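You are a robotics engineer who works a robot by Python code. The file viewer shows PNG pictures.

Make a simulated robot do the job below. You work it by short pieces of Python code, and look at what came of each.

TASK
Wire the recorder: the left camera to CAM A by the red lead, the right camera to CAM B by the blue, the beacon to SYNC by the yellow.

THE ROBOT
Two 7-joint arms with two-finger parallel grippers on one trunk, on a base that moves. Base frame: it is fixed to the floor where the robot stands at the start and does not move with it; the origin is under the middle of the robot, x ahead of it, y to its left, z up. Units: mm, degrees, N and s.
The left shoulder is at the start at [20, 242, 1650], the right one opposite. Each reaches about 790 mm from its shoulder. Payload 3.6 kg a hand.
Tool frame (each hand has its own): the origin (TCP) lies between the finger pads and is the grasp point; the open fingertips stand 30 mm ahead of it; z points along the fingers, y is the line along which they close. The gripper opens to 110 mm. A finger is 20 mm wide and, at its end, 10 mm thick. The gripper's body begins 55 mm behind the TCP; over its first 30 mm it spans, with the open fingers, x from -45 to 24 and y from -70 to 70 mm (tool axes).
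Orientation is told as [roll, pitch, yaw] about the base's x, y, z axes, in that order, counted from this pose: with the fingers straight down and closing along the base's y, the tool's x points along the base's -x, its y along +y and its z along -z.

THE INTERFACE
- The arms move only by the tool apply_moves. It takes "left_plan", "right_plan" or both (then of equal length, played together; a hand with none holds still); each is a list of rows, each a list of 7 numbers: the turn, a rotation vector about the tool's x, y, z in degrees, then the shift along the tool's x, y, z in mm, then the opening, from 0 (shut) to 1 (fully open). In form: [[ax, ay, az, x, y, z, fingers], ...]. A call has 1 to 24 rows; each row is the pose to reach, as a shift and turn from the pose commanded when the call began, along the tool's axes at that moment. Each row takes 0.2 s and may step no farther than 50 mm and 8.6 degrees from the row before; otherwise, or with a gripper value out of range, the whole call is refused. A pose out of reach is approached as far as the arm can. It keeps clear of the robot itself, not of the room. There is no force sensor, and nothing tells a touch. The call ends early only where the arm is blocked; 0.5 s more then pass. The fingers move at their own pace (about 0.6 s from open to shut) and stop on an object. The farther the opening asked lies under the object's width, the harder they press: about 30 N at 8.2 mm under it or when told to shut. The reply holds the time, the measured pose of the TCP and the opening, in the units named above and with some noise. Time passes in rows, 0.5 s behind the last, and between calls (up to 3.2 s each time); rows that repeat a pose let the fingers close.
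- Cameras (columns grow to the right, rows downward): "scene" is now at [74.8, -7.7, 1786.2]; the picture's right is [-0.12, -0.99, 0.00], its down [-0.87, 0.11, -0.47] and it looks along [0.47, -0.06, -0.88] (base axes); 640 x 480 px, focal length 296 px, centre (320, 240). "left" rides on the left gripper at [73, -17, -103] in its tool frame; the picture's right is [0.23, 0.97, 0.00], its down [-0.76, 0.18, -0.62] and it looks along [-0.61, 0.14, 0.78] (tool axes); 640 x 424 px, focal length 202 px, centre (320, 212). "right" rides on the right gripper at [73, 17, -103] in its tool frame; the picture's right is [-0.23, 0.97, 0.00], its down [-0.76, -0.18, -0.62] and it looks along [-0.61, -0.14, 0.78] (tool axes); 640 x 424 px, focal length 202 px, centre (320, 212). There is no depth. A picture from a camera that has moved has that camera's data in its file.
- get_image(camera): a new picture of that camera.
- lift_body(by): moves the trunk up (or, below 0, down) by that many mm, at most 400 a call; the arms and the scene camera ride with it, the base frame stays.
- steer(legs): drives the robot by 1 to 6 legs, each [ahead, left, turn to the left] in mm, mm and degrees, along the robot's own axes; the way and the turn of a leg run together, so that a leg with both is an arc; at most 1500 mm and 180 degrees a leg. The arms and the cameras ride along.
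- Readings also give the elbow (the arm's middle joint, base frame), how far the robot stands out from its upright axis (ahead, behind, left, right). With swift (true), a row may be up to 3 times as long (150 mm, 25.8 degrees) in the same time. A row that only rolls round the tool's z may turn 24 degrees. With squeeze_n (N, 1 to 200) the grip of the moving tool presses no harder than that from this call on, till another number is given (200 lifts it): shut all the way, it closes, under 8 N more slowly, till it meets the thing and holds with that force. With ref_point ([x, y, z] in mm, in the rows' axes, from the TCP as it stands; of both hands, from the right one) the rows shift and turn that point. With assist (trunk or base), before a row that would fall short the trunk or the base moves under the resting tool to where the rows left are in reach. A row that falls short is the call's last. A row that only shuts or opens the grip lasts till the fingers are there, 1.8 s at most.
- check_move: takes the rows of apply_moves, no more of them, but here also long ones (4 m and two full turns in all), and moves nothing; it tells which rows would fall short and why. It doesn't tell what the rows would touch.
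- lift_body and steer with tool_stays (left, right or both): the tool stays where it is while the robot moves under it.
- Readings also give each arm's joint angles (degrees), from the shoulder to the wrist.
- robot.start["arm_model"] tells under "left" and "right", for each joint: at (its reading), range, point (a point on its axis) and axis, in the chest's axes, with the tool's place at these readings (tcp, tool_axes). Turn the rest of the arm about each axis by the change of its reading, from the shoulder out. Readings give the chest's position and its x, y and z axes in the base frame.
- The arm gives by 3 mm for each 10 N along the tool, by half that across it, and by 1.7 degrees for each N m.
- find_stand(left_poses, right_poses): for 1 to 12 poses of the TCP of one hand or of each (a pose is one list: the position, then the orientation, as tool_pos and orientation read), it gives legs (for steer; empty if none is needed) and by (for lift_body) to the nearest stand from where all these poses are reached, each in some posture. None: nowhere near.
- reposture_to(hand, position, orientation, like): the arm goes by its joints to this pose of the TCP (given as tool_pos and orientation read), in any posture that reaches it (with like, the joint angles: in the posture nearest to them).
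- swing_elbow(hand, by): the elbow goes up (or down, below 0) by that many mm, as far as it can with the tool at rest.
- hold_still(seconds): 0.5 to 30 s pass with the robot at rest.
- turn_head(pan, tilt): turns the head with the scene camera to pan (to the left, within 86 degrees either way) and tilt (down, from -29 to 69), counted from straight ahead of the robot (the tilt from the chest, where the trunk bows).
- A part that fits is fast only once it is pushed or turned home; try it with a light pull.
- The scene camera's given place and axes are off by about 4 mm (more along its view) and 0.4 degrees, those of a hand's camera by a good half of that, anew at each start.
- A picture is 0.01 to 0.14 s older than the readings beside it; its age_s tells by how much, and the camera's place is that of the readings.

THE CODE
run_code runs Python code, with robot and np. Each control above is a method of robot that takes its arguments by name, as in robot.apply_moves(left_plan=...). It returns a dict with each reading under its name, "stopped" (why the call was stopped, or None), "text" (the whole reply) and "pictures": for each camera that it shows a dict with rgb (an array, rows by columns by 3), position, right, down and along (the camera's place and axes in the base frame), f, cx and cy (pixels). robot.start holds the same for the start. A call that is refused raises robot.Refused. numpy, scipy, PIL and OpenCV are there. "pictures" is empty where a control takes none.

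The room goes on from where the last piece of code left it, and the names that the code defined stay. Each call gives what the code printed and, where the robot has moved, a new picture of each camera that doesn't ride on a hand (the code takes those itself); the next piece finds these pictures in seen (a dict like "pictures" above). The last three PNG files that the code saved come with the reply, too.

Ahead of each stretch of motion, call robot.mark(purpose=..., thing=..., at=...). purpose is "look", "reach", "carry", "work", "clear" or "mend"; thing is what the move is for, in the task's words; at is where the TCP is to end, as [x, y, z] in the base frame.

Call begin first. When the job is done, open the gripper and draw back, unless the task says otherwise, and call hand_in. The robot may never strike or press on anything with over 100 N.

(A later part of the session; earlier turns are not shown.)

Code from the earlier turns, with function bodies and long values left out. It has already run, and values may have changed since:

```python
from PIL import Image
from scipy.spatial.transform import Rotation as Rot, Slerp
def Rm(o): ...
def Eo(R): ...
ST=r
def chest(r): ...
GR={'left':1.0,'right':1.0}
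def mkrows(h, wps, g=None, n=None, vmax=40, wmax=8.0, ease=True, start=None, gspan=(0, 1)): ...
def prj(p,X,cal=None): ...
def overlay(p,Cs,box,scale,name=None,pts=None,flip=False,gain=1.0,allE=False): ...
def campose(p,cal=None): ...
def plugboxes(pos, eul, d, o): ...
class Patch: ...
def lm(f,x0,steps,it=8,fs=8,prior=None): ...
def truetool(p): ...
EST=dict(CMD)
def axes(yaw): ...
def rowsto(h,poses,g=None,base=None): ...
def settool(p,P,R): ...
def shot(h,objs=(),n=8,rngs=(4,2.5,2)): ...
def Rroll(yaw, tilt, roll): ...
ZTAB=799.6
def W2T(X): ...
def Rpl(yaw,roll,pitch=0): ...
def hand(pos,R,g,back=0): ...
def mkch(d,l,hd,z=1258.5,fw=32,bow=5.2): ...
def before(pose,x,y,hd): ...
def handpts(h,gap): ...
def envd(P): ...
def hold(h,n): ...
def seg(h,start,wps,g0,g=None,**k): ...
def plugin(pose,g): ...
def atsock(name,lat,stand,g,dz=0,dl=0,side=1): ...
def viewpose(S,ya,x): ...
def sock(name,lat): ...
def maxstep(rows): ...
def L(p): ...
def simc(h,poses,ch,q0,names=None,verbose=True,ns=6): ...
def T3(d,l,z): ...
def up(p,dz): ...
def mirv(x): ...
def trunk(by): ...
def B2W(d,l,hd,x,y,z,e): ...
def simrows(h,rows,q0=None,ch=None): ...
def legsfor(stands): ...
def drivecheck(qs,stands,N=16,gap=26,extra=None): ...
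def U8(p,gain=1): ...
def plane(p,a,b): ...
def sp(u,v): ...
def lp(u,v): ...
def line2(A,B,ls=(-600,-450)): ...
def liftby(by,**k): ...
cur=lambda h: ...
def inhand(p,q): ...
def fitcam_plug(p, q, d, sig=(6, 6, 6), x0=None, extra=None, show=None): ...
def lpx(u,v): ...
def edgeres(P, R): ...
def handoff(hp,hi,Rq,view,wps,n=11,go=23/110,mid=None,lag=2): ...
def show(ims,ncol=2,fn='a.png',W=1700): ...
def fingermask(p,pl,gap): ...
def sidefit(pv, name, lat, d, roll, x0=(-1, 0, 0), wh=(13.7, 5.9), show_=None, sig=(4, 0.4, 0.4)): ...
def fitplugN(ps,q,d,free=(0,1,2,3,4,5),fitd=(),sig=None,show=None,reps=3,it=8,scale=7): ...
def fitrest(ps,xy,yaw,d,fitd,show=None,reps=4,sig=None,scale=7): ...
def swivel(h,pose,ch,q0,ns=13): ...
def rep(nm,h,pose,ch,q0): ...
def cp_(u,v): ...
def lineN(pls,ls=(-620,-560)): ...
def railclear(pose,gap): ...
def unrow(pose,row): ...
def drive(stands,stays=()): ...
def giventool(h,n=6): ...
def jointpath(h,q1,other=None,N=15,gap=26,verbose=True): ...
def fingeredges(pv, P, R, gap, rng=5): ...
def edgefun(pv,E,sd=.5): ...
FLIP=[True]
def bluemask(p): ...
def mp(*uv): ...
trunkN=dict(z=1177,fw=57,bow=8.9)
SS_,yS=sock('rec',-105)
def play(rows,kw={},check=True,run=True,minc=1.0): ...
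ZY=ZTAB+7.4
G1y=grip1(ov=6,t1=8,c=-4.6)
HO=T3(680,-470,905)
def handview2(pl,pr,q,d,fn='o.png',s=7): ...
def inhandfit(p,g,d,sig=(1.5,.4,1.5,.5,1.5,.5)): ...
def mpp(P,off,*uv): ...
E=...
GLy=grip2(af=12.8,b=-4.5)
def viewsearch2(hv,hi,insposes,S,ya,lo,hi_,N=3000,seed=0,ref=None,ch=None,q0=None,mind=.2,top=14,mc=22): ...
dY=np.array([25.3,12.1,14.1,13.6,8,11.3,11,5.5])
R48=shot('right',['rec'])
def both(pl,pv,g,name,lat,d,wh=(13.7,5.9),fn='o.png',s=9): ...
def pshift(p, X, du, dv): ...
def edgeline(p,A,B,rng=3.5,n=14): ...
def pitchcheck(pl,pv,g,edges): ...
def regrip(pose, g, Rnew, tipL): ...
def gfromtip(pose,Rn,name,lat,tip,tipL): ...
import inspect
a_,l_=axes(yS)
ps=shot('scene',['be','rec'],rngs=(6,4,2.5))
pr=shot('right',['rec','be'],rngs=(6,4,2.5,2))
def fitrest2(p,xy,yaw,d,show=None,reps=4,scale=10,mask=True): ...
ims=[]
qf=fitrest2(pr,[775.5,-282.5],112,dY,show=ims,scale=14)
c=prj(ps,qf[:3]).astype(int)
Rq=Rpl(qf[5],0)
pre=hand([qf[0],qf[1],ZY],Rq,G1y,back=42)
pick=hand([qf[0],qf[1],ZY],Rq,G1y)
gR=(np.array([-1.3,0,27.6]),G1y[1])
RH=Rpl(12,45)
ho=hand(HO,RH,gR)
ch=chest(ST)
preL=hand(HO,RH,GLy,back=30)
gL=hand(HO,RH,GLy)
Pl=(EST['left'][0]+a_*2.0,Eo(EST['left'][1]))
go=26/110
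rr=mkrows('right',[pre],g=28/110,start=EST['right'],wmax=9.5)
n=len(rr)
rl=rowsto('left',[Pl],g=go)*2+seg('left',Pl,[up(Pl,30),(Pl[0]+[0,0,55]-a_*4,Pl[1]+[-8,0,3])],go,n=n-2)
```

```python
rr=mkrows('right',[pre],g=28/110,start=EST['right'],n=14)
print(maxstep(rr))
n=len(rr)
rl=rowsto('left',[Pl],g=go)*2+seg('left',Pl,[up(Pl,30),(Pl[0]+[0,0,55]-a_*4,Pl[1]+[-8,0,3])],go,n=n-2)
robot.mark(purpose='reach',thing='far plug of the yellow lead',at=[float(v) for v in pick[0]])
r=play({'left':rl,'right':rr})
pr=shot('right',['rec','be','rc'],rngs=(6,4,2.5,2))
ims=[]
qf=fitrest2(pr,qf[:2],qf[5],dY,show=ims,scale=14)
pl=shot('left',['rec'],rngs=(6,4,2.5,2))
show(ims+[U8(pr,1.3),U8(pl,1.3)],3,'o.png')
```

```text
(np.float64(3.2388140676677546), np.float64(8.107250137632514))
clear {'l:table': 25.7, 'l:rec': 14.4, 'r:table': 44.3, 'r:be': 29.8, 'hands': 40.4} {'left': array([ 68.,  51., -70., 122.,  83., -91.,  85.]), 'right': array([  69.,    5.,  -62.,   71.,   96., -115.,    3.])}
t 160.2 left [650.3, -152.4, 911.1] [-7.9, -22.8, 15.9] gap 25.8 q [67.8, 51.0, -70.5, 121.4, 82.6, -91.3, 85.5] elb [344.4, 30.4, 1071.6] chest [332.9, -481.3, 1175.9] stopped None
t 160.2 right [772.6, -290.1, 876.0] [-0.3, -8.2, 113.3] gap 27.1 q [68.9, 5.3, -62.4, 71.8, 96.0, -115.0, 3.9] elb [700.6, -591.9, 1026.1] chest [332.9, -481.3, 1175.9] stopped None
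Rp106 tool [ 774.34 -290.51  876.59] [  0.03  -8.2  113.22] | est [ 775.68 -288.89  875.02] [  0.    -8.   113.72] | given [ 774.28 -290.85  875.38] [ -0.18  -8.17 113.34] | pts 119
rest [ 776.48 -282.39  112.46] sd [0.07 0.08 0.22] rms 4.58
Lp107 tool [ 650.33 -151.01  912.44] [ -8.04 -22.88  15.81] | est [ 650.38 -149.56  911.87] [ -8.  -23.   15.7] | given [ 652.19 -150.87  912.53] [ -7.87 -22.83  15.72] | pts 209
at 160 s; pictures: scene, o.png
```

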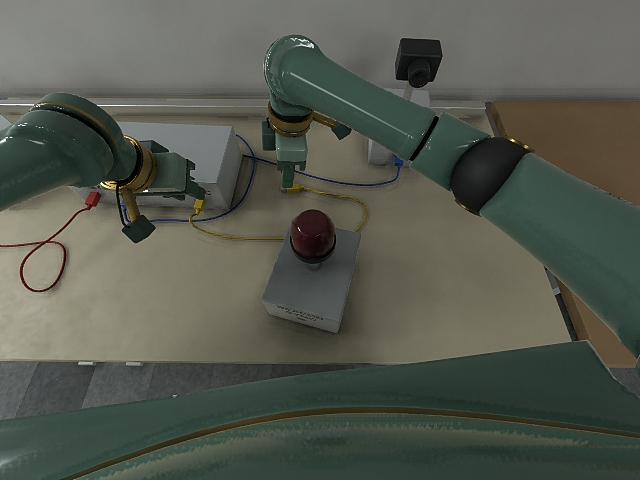

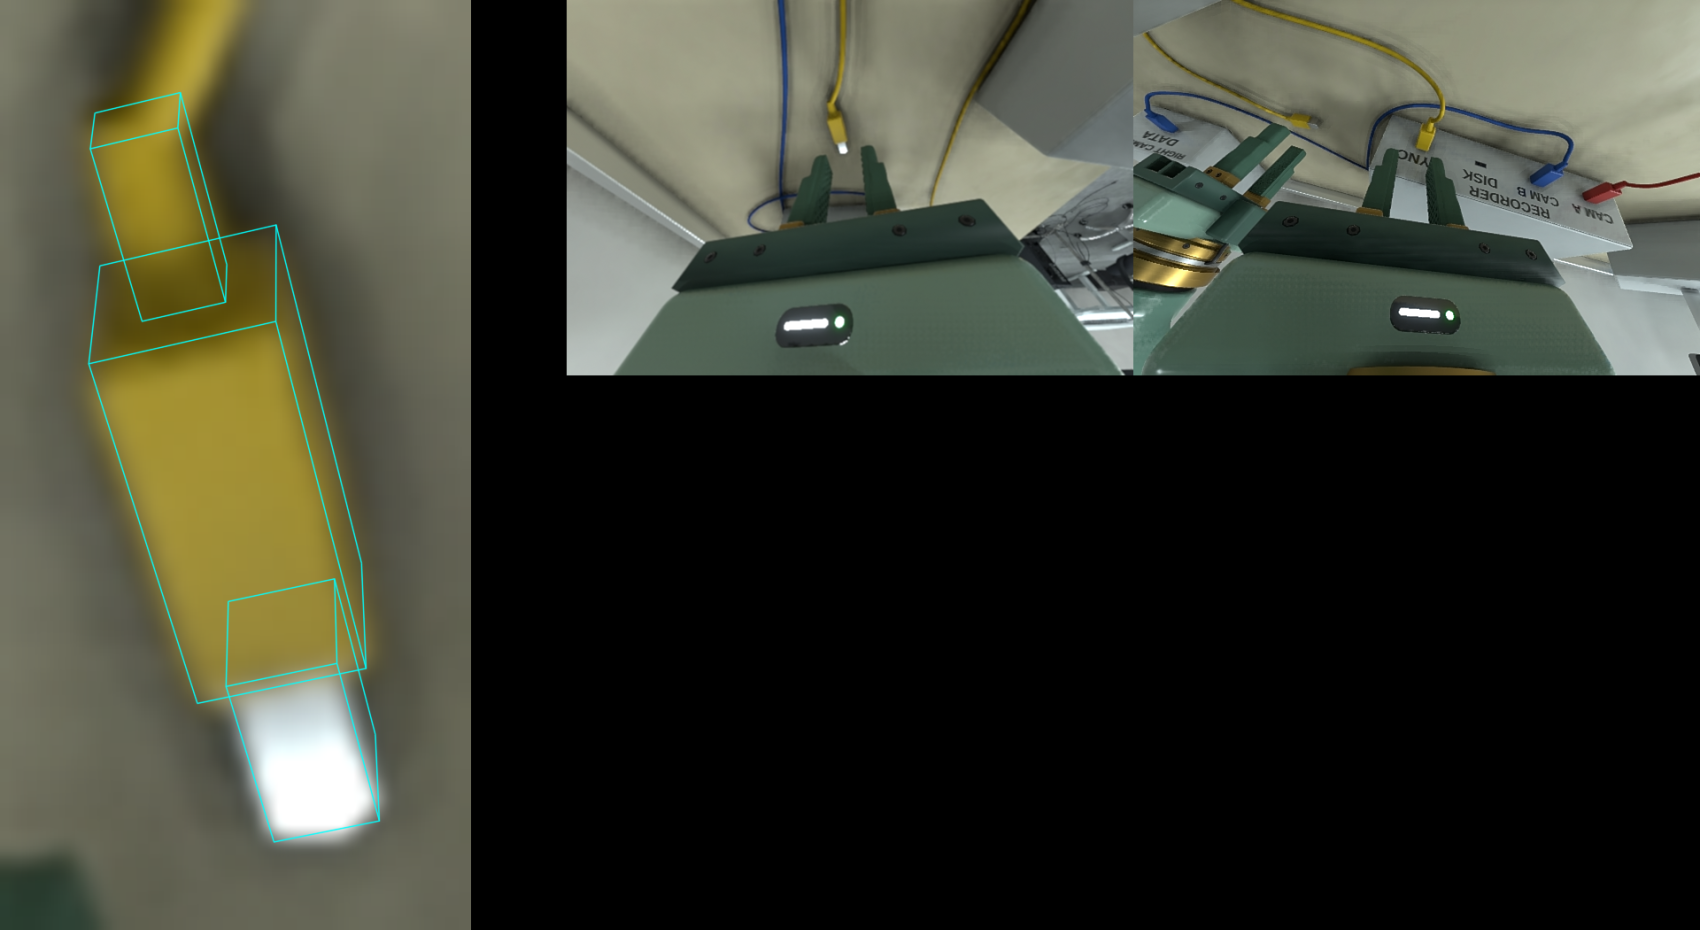

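```python
P,R=truetool(pr);settool(pr,np.r_[P[:2],875.9],R)
qf=fitrest2(pr,qf[:2],qf[5],dY)
EST['right']=truetool(pr)
pick=hand([qf[0],qf[1],ZY],Rpl(qf[5],0),G1y)
print(pick,pick[0]-EST['right'][0])
mid=hand([qf[0],qf[1],ZY],Rpl(qf[5],0),G1y,back=18)
rows=mkrows('right',[mid,pick],start=EST['right'],n=3,ease=False)+rowsto('right',[pick])+rowsto('right',[pick],g=0)
robot.mark(purpose='reach',thing='far plug of the yellow lead',at=[float(v) for v in pick[0]])
r=play({'right':rows})
pr=shot('right',['rec','be','rc'],rngs=(6,4,2.5,2))
gR=inhandfit(pr,(np.array([-1.3,0,27.6]),G1y[1]),dY)
print(gR[0],Rot.from_matrix(gR[1]@G1y[1].T).as_rotvec(degrees=True))
q=np.r_[plugin(truetool(pr),gR)]
c=prj(pr,q[:3]).astype(int)
show([overlay(pr,[],(c[0]-40,c[1]-60,c[0]+40,c[1]+35),9,gain=1.5),overlay(pr,plugboxes(q[:3],q[3:],dY,campose(pr)[0]),(c[0]-40,c[1]-60,c[0]+40,c[1]+35),9,gain=1.5)],2,'o.png')
```

```text
rest [ 776.51 -282.82  112.47] sd [0.07 0.08 0.21] rms 4.56
(array([ 776.8 , -283.53,  833.43]), array([  0.  ,  -8.  , 112.47])) [  2.46   6.97 -42.47]
clear {'r:table': 2.7} {'right': array([  66.,    3.,  -63.,   64.,   89., -108.,   -3.])}
t 161.8 right [774.2, -282.7, 833.4] [-0.1, -8.1, 112.7] gap 11.7 q [65.8, 2.9, -62.8, 65.2, 88.9, -108.0, -2.9] elb [689.0, -581.4, 1014.4] chest [332.9, -481.3, 1175.9] stopped None
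Rp108 tool [ 776.17 -283.99  834.09] [ -0.11  -8.19 112.75] | est [ 776.8  -283.53  833.43] [ -0.    -8.   112.47] | given [ 775.82 -284.11  833.12] [ -0.06  -8.09 112.89] | pts 61
in hand [-0.1  -0.04  1.    0.05 -0.98  0.34] rms 5.63
[-0.75  0.06 26.62] [-0.05  0.98 -0.34]
at 162 s; pictures: scene, o.png
```

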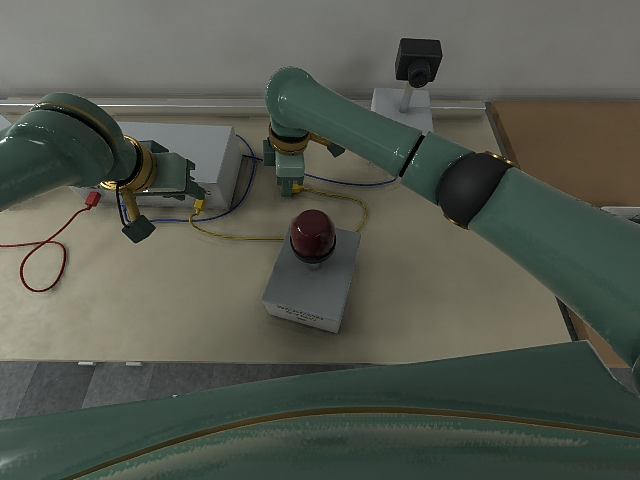

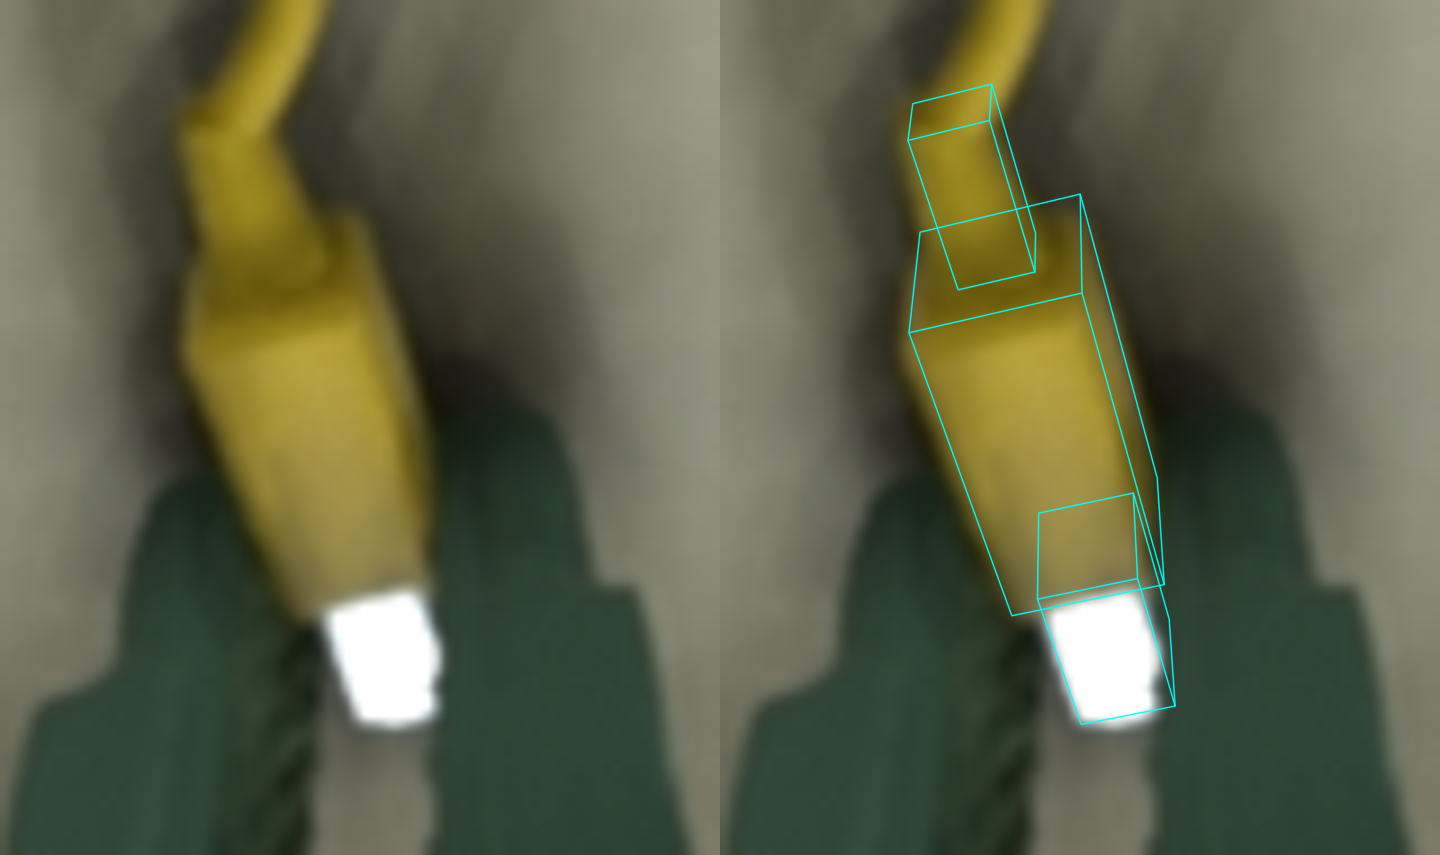

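```python
gR=(np.array([-0.9,0,26.8]),G1y[1])
ho=hand(HO,RH,gR)
c0=cur('right')
w1=(c0[0]+[0,0,25],c0[1]+[2,0,-6])
w2=(ho[0]*.7+c0[0]*.3+[4,0,14],np.array([22,-7,55.]))
rr=mkrows('right',[w1,w2,ho],start=EST['right'],n=17)
print(maxstep(rr))
n=len(rr)
preL=hand(HO,RH,GLy,back=30);preL2=hand(HO,RH,GLy,back=75)
rl=hold('left',5)+seg('left',cur('left'),[preL2,preL],GR['left'],g=28/110,n=n-5)
print(maxstep(rl))
play({'left':rl,'right':rr},run=False)
```

```text
(np.float64(16.65866370052478), np.float64(7.13389847525475))
(np.float64(25.524197252800235), np.float64(4.744779951033905))
clear {'l:rec': 18.2, 'r:table': 16.1, 'r:be': 44.7, 'hands': 11.9} {'left': array([ 60.,  38., -61., 108.,  90., -62.,  72.]), 'right': array([ 52.,  23., -47.,  99.,  83., -80.,  88.])}
17 every row is in reach
at 162 s; pictures: scene
```

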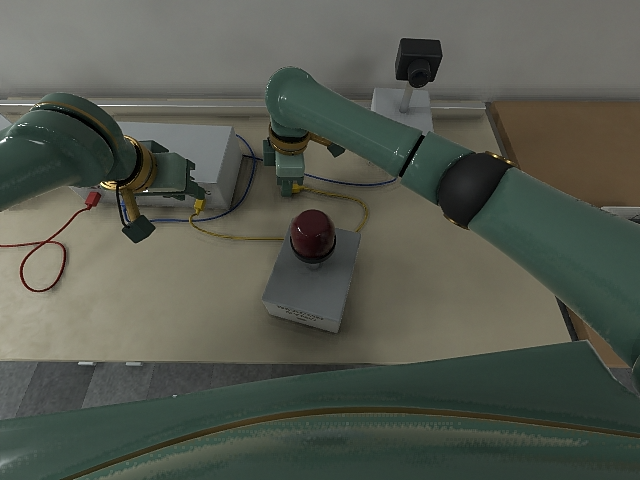

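```python
robot.mark(purpose='carry',thing='far plug of the yellow lead, to pass it to the left hand',at=[float(v) for v in ho[0]])
r=play({'left':rl,'right':rr})
pr=shot('right',['rec','be','rc'],rngs=(6,4,2.5,2))
pl=shot('left',['rec','be','rc'],rngs=(6,4,2.5,2))
gR2=inhandfit(pr,gR,dY,sig=(1.5,.4,1.5,.3,.5,.3))
print(gR2[0],Rot.from_matrix(gR2[1]@G1y[1].T).as_rotvec(degrees=True))
q=np.r_[plugin(truetool(pr),gR)]
FLIP[0]=False
handview2(pl,pr,q,dY)
```

```text
clear {'l:rec': 18.2, 'r:table': 16.1, 'r:be': 44.7, 'hands': 11.9} {'left': array([ 60.,  38., -61., 108.,  90., -62.,  72.]), 'right': array([ 52.,  23., -47.,  99.,  83., -80.,  88.])}
t 165.8 left [722.5, -268.3, 936.9] [-47.0, -15.0, 27.7] gap 26.9 q [60.8, 38.3, -61.7, 108.6, 90.3, -62.1, 72.3] elb [384.5, -10.5, 1020.6] chest [333.0, -481.3, 1175.4] stopped None
t 165.8 right [775.3, -308.3, 924.3] [45.4, -6.0, 6.7] gap 11.7 q [51.1, 21.9, -45.6, 99.6, 82.8, -81.0, 87.7] elb [681.1, -703.0, 966.4] chest [333.0, -481.3, 1175.4] stopped None
Rp109 tool [ 778.22 -308.54  922.88] [45.39 -5.85  6.6 ] | est [ 776.87 -309.38  923.95] [45.28 -5.65  6.32] | given [ 776.68 -308.65  922.91] [45.46 -5.99  6.77] | pts 208
Lp110 tool [ 723.13 -269.32  937.58] [-46.95 -15.31  27.26] | est [ 723.69 -266.92  938.64] [-47.16 -15.36  27.94] | given [ 724.3  -267.39  939.29] [-47.06 -15.18  27.71] | pts 151
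in hand [-0.28 -0.32  0.17  0.02  0.04  0.15] rms 5.25
[-0.64  0.34 26.63] [-0.02 -0.04 -0.15]
at 166 s; pictures: scene, o.png
```

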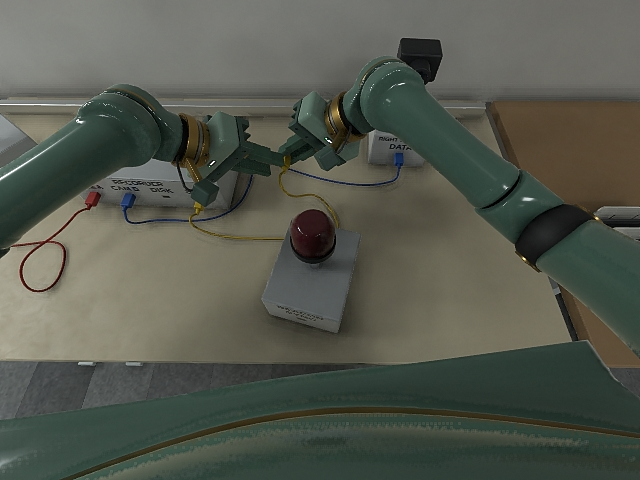

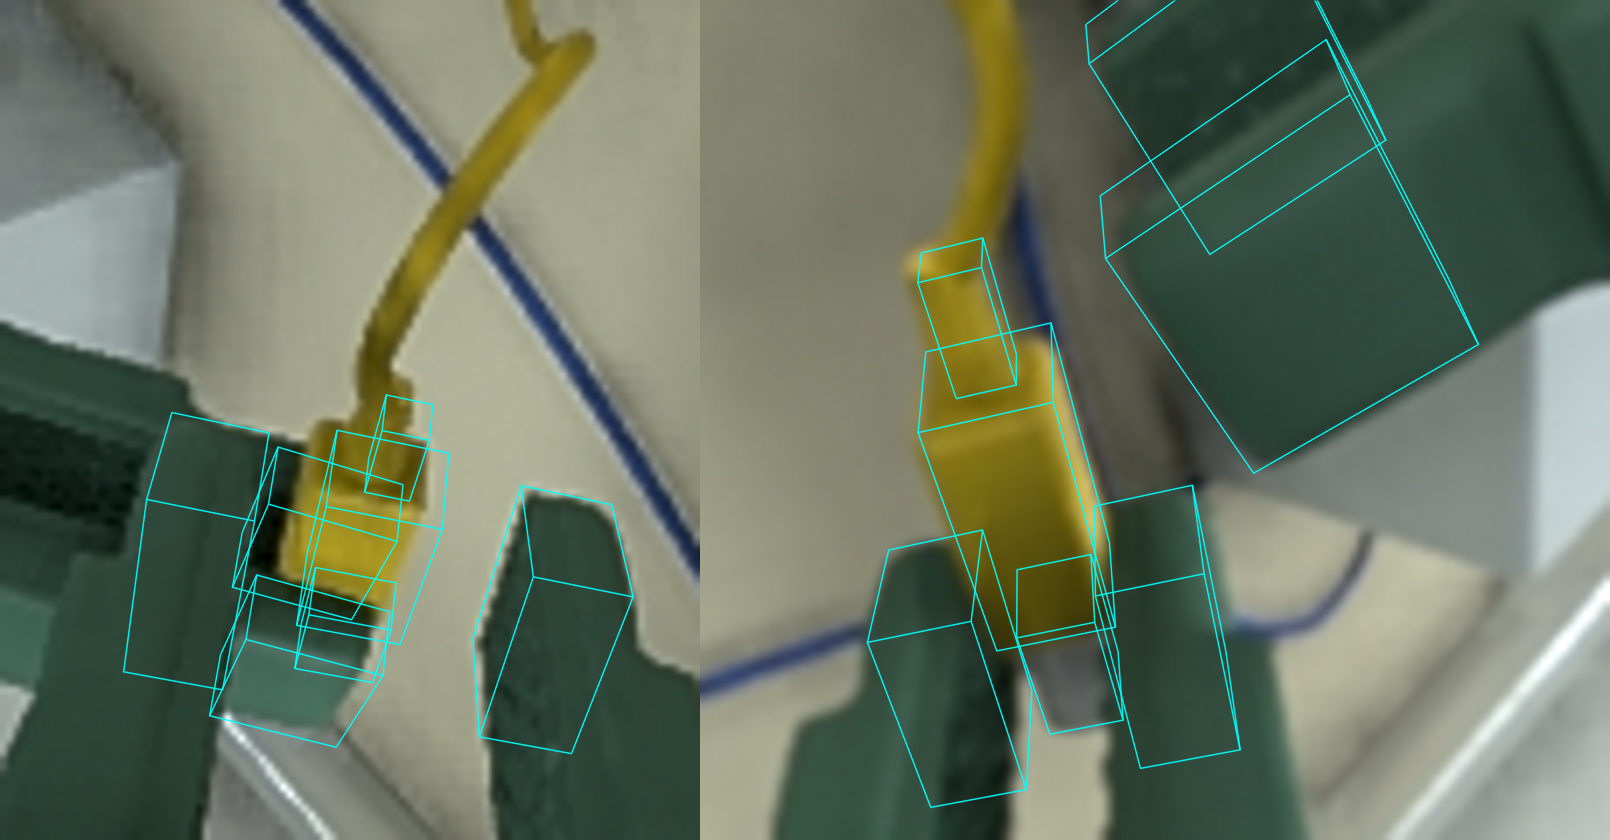

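```python
try: print(E)
except Exception as e: print(e)
gR=(np.array([-0.8,0.15,26.7]),G1y[1])
q=np.r_[plugin(truetool(pr),gR)]
T0=truetool(pl)
x=fitcam_plug(pl,q,dY,x0=-(campose(pl)[1][:,0]*-2.6+campose(pl)[1][:,1]*-1.3),sig=(3,3,3))
handview2(pl,pr,q,dY)
c=prj(pr,q[:3]).astype(int)
Image.fromarray(overlay(pr,[],(c[0]-10,c[1]-110,c[0]+110,c[1]+0),10,gain=2.4)).save('a.png');pr['crop']=(c[0]-10,c[1]-110,10)
```

```text
[(array([ -7. , -23.1,  30. ]), array([  7. , -23.1,  30. ]), array([[339.  , 133.29],
       [345.43, 143.14],
       [352.29, 153.86]])), (array([-10. , -23.1,   6. ]), array([-10. , -23.1,  26. ]), array([[359.71, 155.71],
       [371.14, 149.14],
       [384.  , 141.71]]))]
hand shift [-1.87  3.43  0.16] sd [0.97 0.28 0.61] rms 3.80
at 166 s; pictures: o.png, a.png
```

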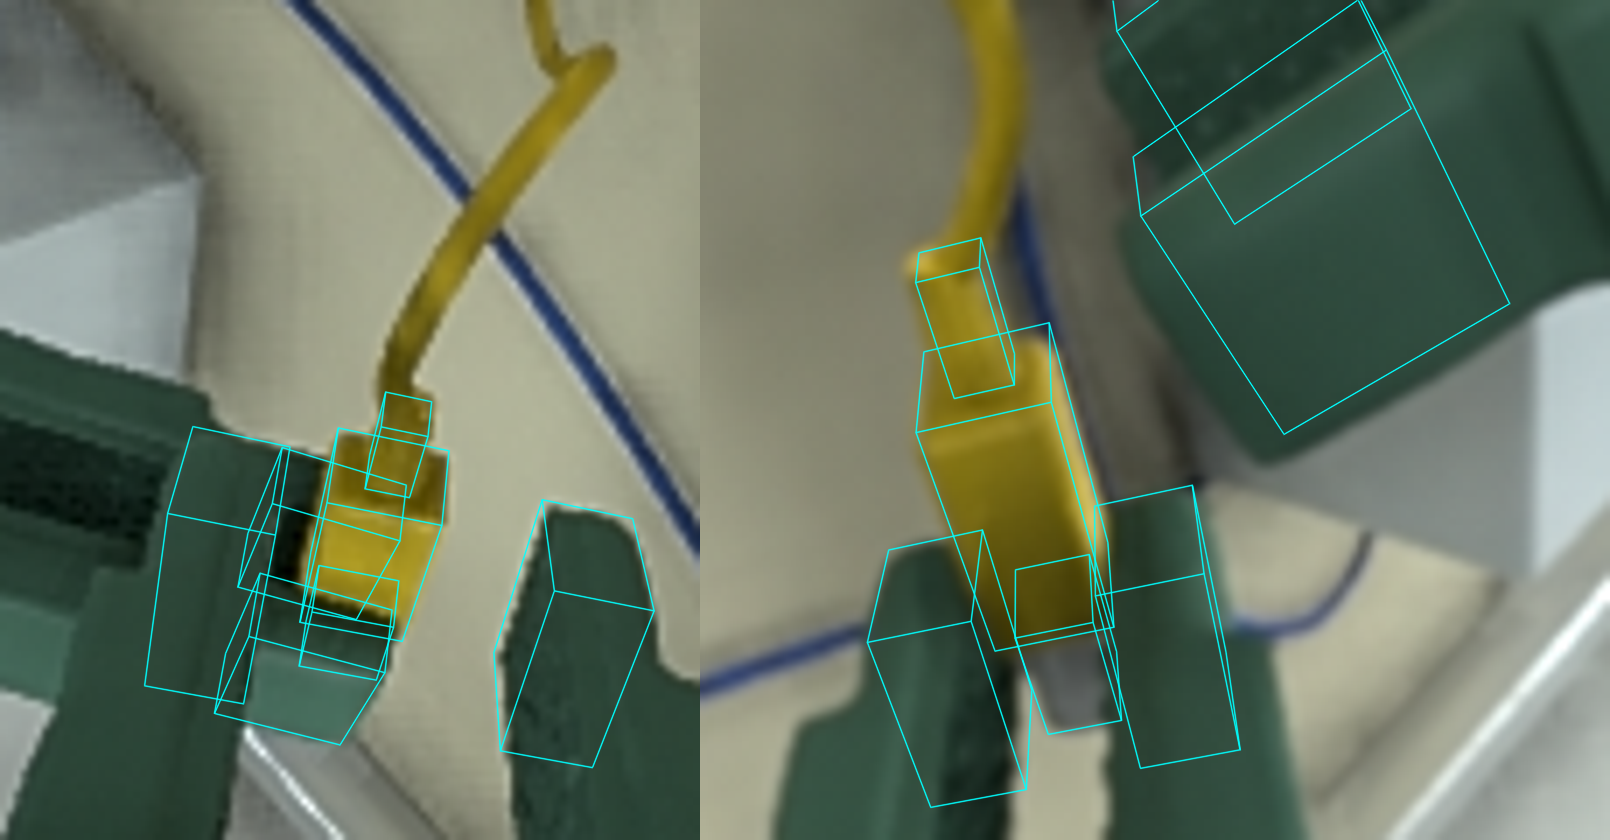

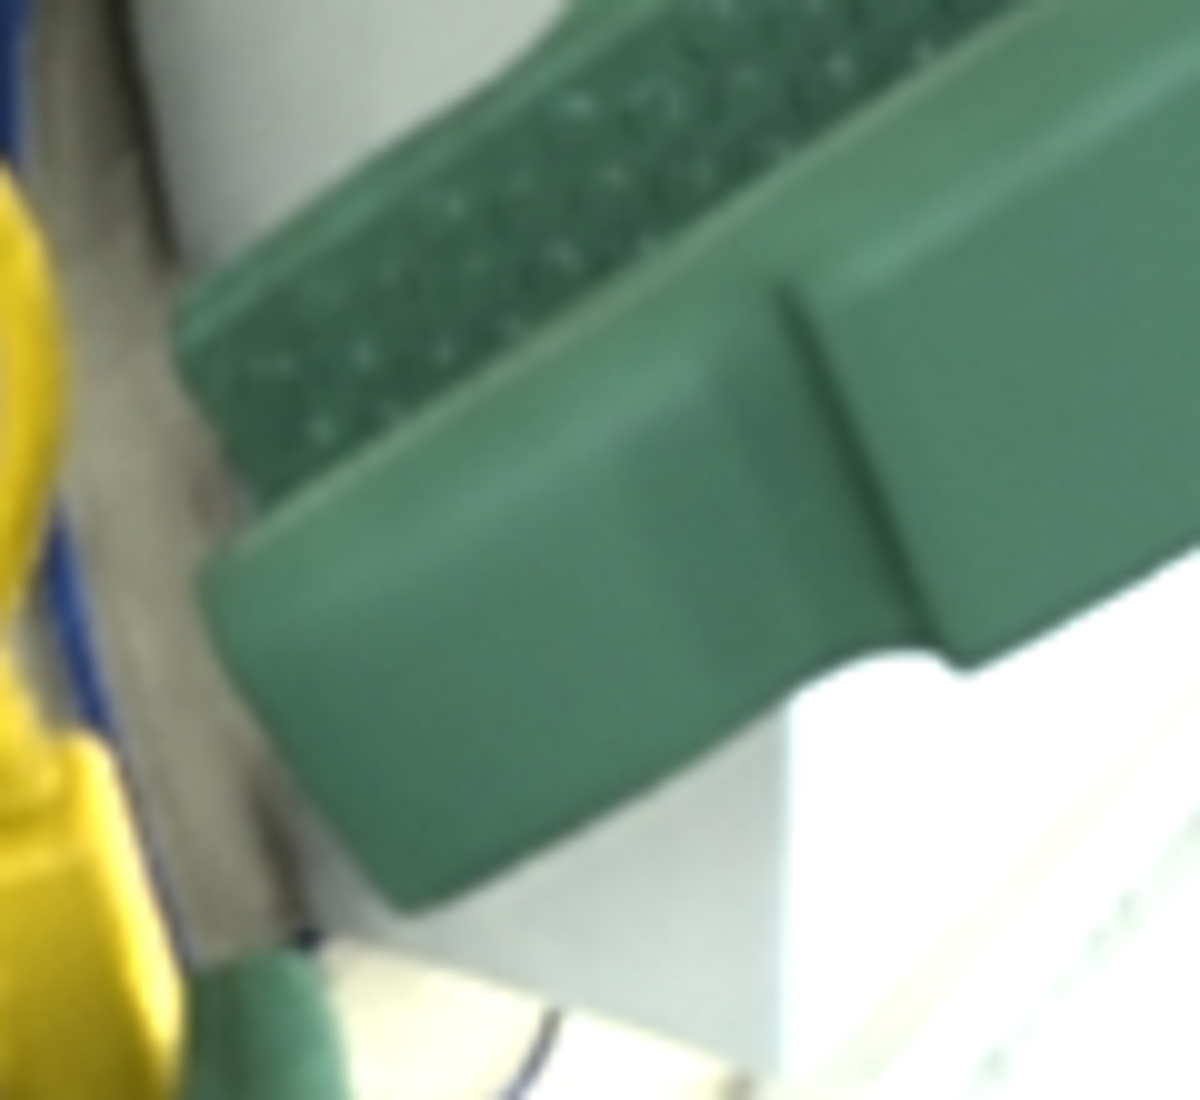

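```python
gy=-(np.mean([robot.check_move(left_plan=hold('left',1)).get('left_finger_gap',27.0) or 27.0 for i in range(1)])/2+10) if False else -(27.2/2+10)
E=[(np.array([-7,gy,30.]),np.array([7,gy,30.]),mpp(pr,0,(245,712),(300,790),(360,872))),(np.array([-10,gy,6.]),np.array([-10,gy,26.]),mpp(pr,0,(480,885),(600,815),(740,732)))]
x=fitcam_plug(pl,q,dY,sig=(4,4,4),extra=edgefun(pr,E))
print(edgefun(pr,E)(*truetool(pl)),truetool(pl)[0]-T0[0])
handview2(pl,pr,q,dY)
```

```text
hand shift [ 3.45 -0.79 -2.02] sd [0.17 0.1  0.13] rms 3.93
[ 0.12 -0.72] [ 1.58  2.63 -1.86]
at 166 s; pictures: o.png
```

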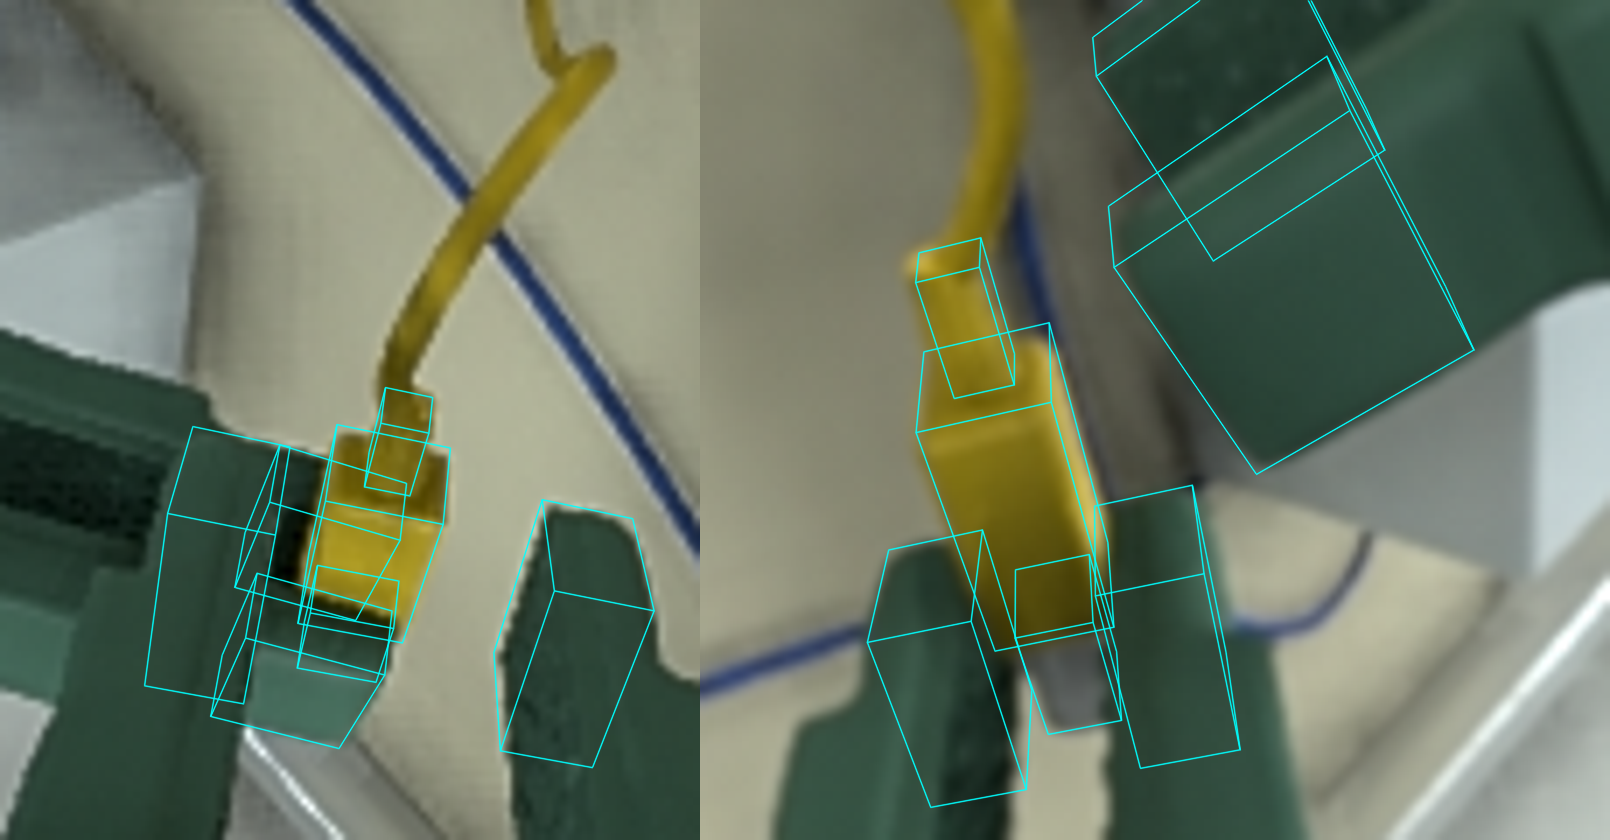

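```python
EST['left']=truetool(pl);EST['right']=truetool(pr)
Rq=Rpl(q[5],q[3],q[4])
PG=hand(q[:3],Rq,GLy)
print(PG,EST['left'][1].T@(PG[0]-EST['left'][0]))
PM=hand(q[:3],Rq,GLy,back=14)
rows=mkrows('left',[PM,PG],start=EST['left'],n=3,ease=False)+rowsto('left',[PG])+rowsto('left',[PG],g=0)
robot.mark(purpose='reach',thing='far plug of the yellow lead, held out by the right hand',at=[float(v) for v in PG[0]])
r=play({'left':rows},minc=0.3)
pr=shot('right',['rec','be','rc'],rngs=(6,4,2.5,2))
pl=shot('left',['rec','be','rc'],rngs=(6,4,2.5,2))
gL2=inhandfit(pl,GLy,dY,sig=(2,.6,2,.3,.3,.3))
print(gL2[0],GLy[0],Rot.from_matrix(gL2[1]@GLy[1].T).as_rotvec(degrees=True))
settool(pl,*EST['left']);settool(pr,*EST['right'])
handview2(pl,pr,q,dY)
```

```text
(array([ 739.96, -283.35,  917.8 ]), array([-47.14, -15.59,  28.22])) [-0.98 -1.1  28.8 ]
clear {'l:rec': 35.3, 'l:be': 55.4, 'hands': 1.6} {'left': array([ 60.,  34., -63., 104.,  86., -60.,  71.])}
t 167.4 left [738.6, -285.5, 919.6] [-47.0, -15.4, 28.7] gap 13.7 q [59.7, 33.9, -62.8, 104.9, 85.5, -60.5, 73.0] elb [400.8, -21.7, 1011.4] chest [333.0, -481.2, 1175.4] stopped None
Rp111 tool [ 778.82 -308.46  922.35] [45.46 -5.92  6.73] | est [ 778.22 -308.54  922.88] [45.39 -5.85  6.6 ] | given [ 776.7  -308.92  922.85] [45.48 -6.    6.85] | pts 197
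Lp112 tool [ 740.   -286.83  920.21] [-47.17 -15.52  28.34] | est [ 739.96 -283.35  917.8 ] [-47.14 -15.59  28.22] | given [ 740.63 -284.36  920.98] [-47.14 -15.5   28.62] | pts 164
in hand [ 0.03  0.05  0.02  0.02 -0.02 -0.  ] rms 3.98
[-32.88  19.71  -0.02] [-32.85  19.76   0.  ] [-0.02  0.02  0.  ]
at 167 s; pictures: scene, o.png
```

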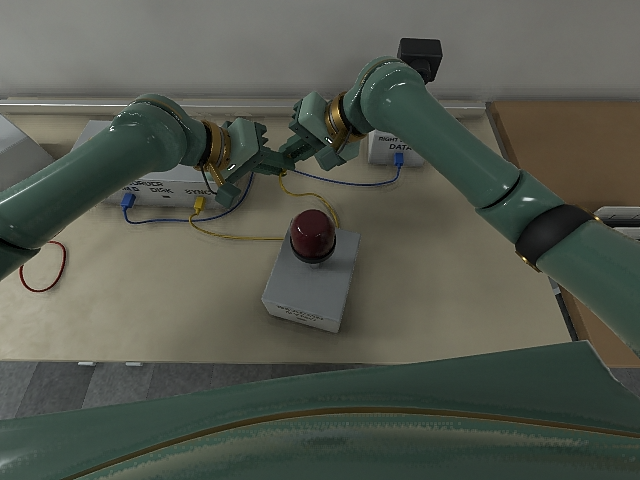

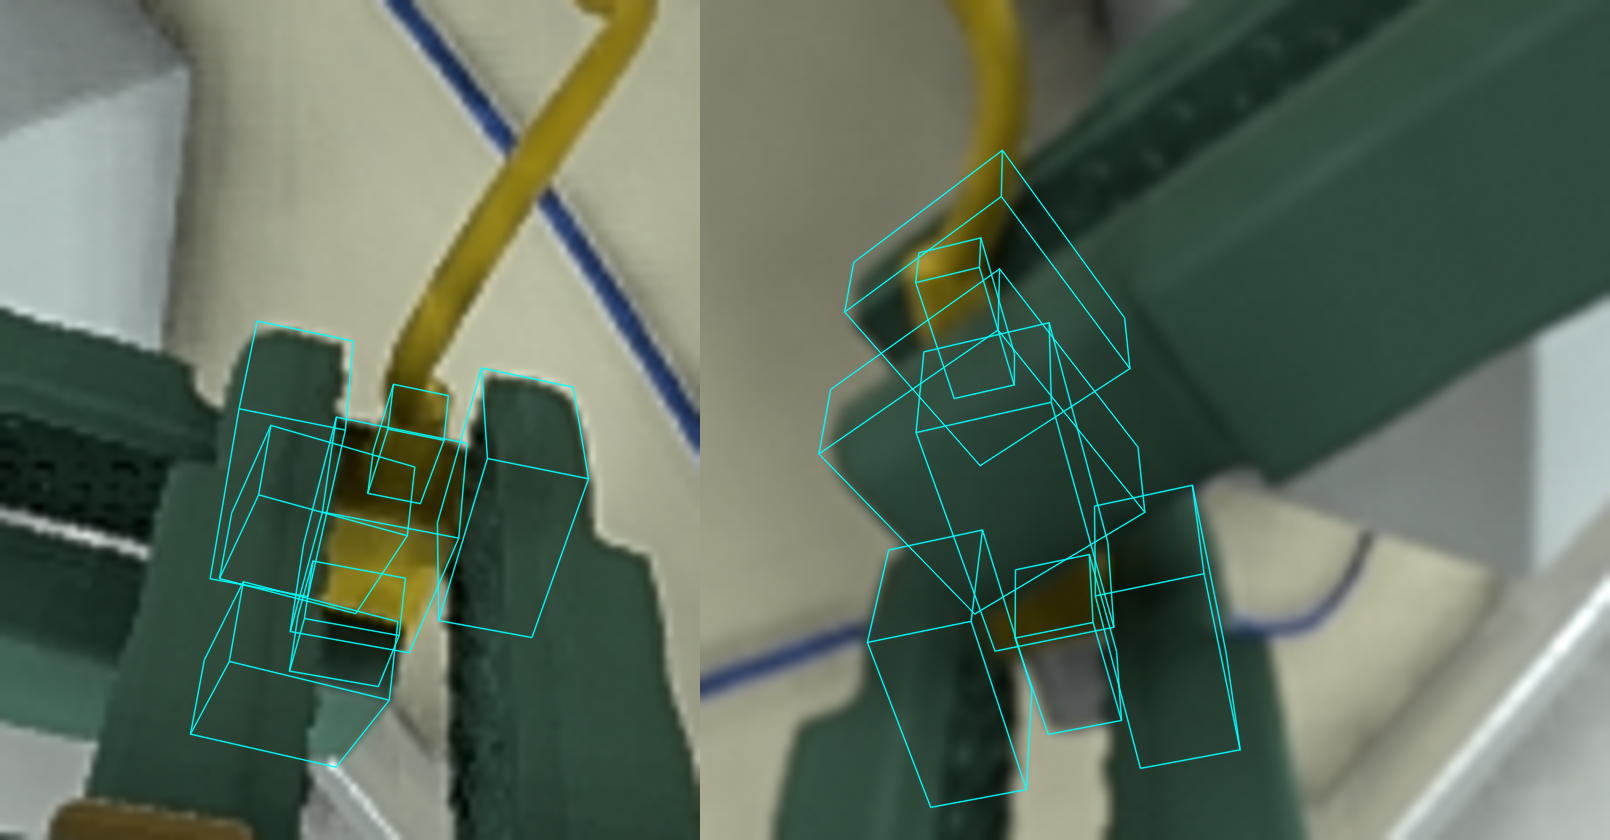

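```python
gD=GLy
S,yB=sock('be',0);print(S,W2T(S),yB)
insB=[atsock('be',0,s,gD) for s in (0,28)]
print(insB)
VB=viewpose(S,yB,[-46,-185,45,-4,10,-24]);print(VB,W2T(VB[0]))
qL=np.array(ST['left_joint angles']);qR=np.array(ST['right_joint angles'])
for st in [(-80,-640,10),(-80,-591,23.1),(-40,-585,23.1),(-110,-596,23.1),(-80,-580,15)]:
    ch=mkch(*st,**trunkN);print(st)
    simc('left',[insB[1],insB[0]],ch,qL,['pre','home'])
    simc('right',[VB],ch,qR,['view'])
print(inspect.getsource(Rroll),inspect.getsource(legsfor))
```

```text
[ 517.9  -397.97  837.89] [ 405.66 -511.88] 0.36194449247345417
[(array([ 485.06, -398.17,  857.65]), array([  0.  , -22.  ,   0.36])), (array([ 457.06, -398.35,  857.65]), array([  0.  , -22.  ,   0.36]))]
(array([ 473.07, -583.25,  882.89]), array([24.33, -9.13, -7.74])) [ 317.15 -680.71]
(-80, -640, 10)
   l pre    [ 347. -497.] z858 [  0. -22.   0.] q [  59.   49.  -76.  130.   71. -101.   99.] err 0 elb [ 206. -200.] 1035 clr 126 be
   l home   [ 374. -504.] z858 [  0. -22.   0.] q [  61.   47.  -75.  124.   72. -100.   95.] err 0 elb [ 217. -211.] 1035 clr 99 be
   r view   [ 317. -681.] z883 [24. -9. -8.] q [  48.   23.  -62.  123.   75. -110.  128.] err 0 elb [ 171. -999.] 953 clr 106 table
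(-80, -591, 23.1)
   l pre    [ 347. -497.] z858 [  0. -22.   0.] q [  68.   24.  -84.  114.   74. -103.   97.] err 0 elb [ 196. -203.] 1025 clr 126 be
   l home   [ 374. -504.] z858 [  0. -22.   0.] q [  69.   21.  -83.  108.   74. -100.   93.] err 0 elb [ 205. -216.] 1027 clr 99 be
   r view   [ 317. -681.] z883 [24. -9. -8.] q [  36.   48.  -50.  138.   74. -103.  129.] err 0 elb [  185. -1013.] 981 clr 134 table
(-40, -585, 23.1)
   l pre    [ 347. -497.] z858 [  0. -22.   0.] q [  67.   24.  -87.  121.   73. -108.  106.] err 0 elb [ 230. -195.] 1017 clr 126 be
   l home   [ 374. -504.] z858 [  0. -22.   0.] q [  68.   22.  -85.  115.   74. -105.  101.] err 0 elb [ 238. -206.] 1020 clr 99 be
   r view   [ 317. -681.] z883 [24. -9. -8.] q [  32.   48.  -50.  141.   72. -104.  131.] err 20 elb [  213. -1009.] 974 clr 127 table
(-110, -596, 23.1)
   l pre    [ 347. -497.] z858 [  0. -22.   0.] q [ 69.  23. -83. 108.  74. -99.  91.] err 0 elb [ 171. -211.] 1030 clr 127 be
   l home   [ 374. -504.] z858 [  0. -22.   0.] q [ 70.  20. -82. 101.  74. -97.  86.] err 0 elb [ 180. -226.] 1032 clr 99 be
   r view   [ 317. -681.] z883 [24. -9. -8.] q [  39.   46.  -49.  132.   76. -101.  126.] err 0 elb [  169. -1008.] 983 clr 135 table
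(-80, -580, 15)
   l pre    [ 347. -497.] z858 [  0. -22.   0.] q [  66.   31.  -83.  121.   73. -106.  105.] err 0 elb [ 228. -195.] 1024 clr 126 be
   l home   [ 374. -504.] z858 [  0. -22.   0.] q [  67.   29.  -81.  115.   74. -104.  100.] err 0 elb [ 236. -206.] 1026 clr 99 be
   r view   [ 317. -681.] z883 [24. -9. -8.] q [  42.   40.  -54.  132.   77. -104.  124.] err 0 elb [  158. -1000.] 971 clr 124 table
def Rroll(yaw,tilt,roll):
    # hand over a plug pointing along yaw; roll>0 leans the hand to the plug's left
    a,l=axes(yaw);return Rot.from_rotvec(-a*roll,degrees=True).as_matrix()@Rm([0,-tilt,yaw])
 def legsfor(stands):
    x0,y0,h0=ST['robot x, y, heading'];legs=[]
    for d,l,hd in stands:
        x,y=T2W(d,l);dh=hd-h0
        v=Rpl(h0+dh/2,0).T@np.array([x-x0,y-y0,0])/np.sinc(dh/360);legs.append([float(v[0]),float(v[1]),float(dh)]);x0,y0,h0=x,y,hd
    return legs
at 167 s; pictures: none, as the robot has not moved
```

```python
bx,by,bh=ST['robot x, y, heading'];print(bx,by,bh,W2T([bx,by]))
S4=tuple(W2T(np.array([bx,by,0])-axes(bh)[0]*255))+(bh,)
print(S4)
ch4=mkch(*S4,**trunkN)
ins=[atsock('be',0,s,gD) for s in (14,0,28)]
out=viewsearch2('right','left',ins,S,yB,[-40,-200,35,-15,-10,-30],[50,-150,70,25,20,5],N=2500,ch=ch4,q0=np.array([39,46,-49,132,76,-101,126.]),mc=30)
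o,Rc=campose(R48);Sy=sock('rec',-105)[0];a1,l1=axes(yS);print('SYNC cam rel',(o-Sy)@a1,(o-Sy)@l1,(o-Sy)[2],prj(R48,Sy),np.linalg.norm(prj(R48,Sy+[0,0,1])-prj(R48,Sy)))
```

```text
277.4 -503.3 23.1 [ 146.78 -555.61]
(np.float64(-105.05291679287151), np.float64(-595.6570467103494), 23.1)
px/mm 1.86 clear 44 arm 88 va 0.22 [  46. -159.   38.    6.    9.   -1.] [ 275. -150.] q [  60.   32.  -60.  104.   95. -125.  118.]
px/mm 1.82 clear 43 arm 94 va 0.28 [   4. -174.   49.  -10.   -2.    2.] [ 276. -148.] q [  68.   35.  -68.  106.  113. -126.  141.]
px/mm 1.80 clear 41 arm 140 va 0.28 [  -3. -199.   35.   -4.   -4.   -5.] [ 275. -114.] q [  57.   42.  -58.  112.  106. -119.  126.]
px/mm 1.82 clear 43 arm 127 va 0.22 [  50. -176.   38.    9.   16.   -6.] [ 281. -163.] q [  54.   38.  -55.  111.   84. -116.  110.]
px/mm 1.76 clear 46 arm 118 va 0.32 [  -3. -179.   40.   -9.   -1.   -3.] [ 261. -135.] q [  60.   38.  -62.  111.  106. -122.  137.]
px/mm 1.70 clear 50 arm 138 va 0.37 [ -14. -189.   44.  -11.    1.   -5.] [ 261. -142.] q [  59.   41.  -62.  117.  102. -121.  141.]
px/mm 1.76 clear 42 arm 133 va 0.24 [  35. -180.   37.    3.   10.   -8.] [ 261. -162.] q [  54.   39.  -54.  112.   90. -116.  117.]
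px/mm 1.74 clear 43 arm 124 va 0.27 [  29. -183.   37.    6.   10.   -3.] [ 278. -126.] q [  56.   38.  -58.  112.   92. -122.  118.]
px/mm 1.72 clear 54 arm 128 va 0.30 [  -4. -184.   48.  -13.   -2.   -5.] [ 253. -160.] q [  61.   40.  -61.  113.  107. -120.  140.]
px/mm 1.71 clear 44 arm 102 va 0.33 [ -12. -178.   55.  -13.   -3.    3.] [ 273. -141.] q [  69.   37.  -70.  109.  115. -125.  147.]
px/mm 1.70 clear 43 arm 140 va 0.33 [  20. -188.   38.    3.   14.   -5.] [ 279. -135.] q [  53.   39.  -57.  118.   87. -121.  123.]
px/mm 1.75 clear 43 arm 88 va 0.23 [  24. -164.   35.    1.   -1.   -1.] [ 258. -121.] q [  62.   33.  -62.  101.  107. -125.  124.]
px/mm 1.67 clear 35 arm 95 va 0.37 [   5. -164.   43.   -6.    7.    1.] [ 261. -134.] q [  64.   34.  -67.  110.  102. -128.  141.]
px/mm 1.73 clear 46 arm 102 va 0.24 [  30. -164.   40.   -3.    4.   -4.] [ 246. -162.] q [  60.   35.  -59.  106.   99. -122.  126.]
SYNC cam rel -56.82828217289439 -148.60726672874804 147.30673159972764 [541.54 102.49] 1.3925991969282285
at 167 s; pictures: none, as the robot has not moved
```

```python
VB=viewpose(S,yB,[15,-172,42,-2,3,-3]);print(W2T(VB[0]),VB)
ab=axes(bh)[0]
VBpre=(VB[0]+ab*255+axes(yB)[1]*-22+[0,0,22],VB[1])
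LP=(T3(600,-366,942),np.array([0,-22,4.]))
print(W2T(VBpre[0]))
Pp=cur('right');Rq=Rpl(q[5],q[3],q[4])
P1=(Pp[0]-EST['right'][1][:,2]*38+Rq[:,0]*6,Pp[1])
P2=(T3(665,-590,945),np.array([25,-3,2.]))
go=24/110
rp=rowsto('right',[Pp],g=go)+seg('right',Pp,[P1,P2,VBpre],go,n=11)
cl=cur('left')
ri=hold('left',4)+seg('left',cl,[LP],0,n=8)
print(maxstep(rp),maxstep(ri))
play({'right':rp,'left':ri},run=False)
qs={'left':simrows('left',ri),'right':simrows('right',rp)}
drivecheck(qs,[S4])
```

```text
[ 379.49 -682.53] (array([ 533.99, -569.87,  879.89]), array([ 3. , -3. , -1.8]))
[ 626.11 -663.86]
(np.float64(26.528848909832433), np.float64(5.639613656964814)) (np.float64(16.02154208283387), np.float64(7.165246063230525))
clear {'l:rec': 31.8, 'l:be': 55.4, 'r:be': 41.9, 'hands': 6.0} {'right': array([  68.,   42.,  -67.,  114.,  107., -119.,  130.]), 'left': array([  80.,   39.,  -79.,  120.,   90., -102.,   91.])}
12 every row is in reach
drive {'left:hand': (33, 'rec', 0.0), 'left:arm': (97, 'be', 0.4), 'right:hand': (35, 'be', 0.07), 'right:arm': (79, 'be', 0.33)} max d 147
at 167 s; pictures: scene
```

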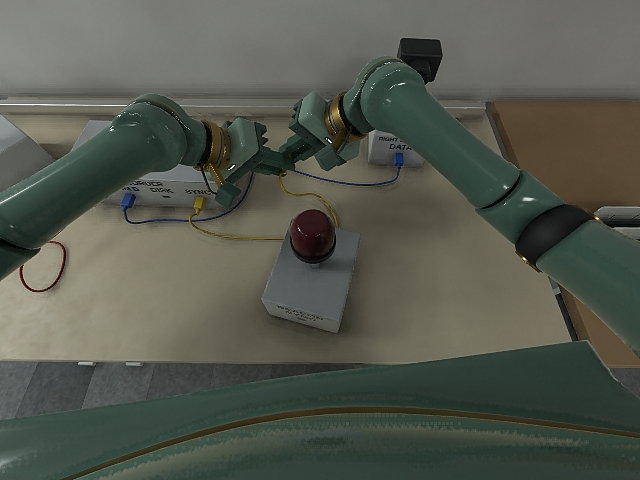

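```python
robot.mark(purpose='carry',thing='far plug of the yellow lead, round the beacon',at=[float(v) for v in LP[0]])
r=play({'right':rp,'left':ri},minc=0.3)
pl=shot('left',['rec','be','rc'],rngs=(6,4,2.5,2))
pr=shot('right',['rec','be','rc'],rngs=(6,4,2.5,2))
g2=inhandfit(pl,GLy,dY,sig=(2,.6,2,.3,.3,.3));print(g2[0])
show([U8(pl,1.3),U8(pr,1.3)],2,'o.png')
drivecheck({h:np.array(ST[h+'_joint angles']) for h in EST},[S4])
```

```text
clear {'l:rec': 31.8, 'l:be': 55.4, 'r:be': 41.9, 'hands': 6.0} {'right': array([  68.,   42.,  -67.,  114.,  107., -119.,  130.]), 'left': array([  80.,   39.,  -79.,  120.,   90., -102.,   91.])}
t 170.6 right [764.6, -495.3, 902.1] [2.8, -3.2, -1.5] gap 24.1 q [66.8, 42.4, -65.9, 114.8, 107.2, -120.7, 130.9] elb [721.2, -786.9, 1049.6] chest [333.2, -481.4, 1175.5] stopped None
t 170.6 left [668.7, -210.9, 943.7] [-0.2, -22.0, 4.8] gap 13.7 q [80.8, 39.5, -79.5, 120.8, 90.1, -102.6, 92.9] elb [416.2, 6.1, 1099.0] chest [333.2, -481.4, 1175.5] stopped None
Lp113 tool [ 669.21 -209.39  945.22] [ -0.26 -21.55   4.56] | est [ 670.94 -209.22  942.  ] [  0. -22.   4.] | given [ 670.51 -209.48  943.3 ] [ -0.17 -21.95   4.91] | pts 527
Rp114 tool [ 771.42 -495.74  903.97] [ 2.68 -3.24 -1.82] | est [ 768.68 -491.82  901.89] [ 3.  -3.  -1.8] | given [ 765.52 -494.63  901.92] [ 2.74 -3.04 -1.6 ] | pts 25
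in hand [ 0.11  0.03  0.08  0.   -0.01 -0.02] rms 5.59
[-32.97  19.71  -0.07]
drive {'left:hand': (35, 'be', 0.6), 'left:arm': (98, 'be', 0.4), 'right:hand': (35, 'be', 0.07), 'right:arm': (79, 'be', 0.33)} max d 147
at 171 s; pictures: scene, o.png
```

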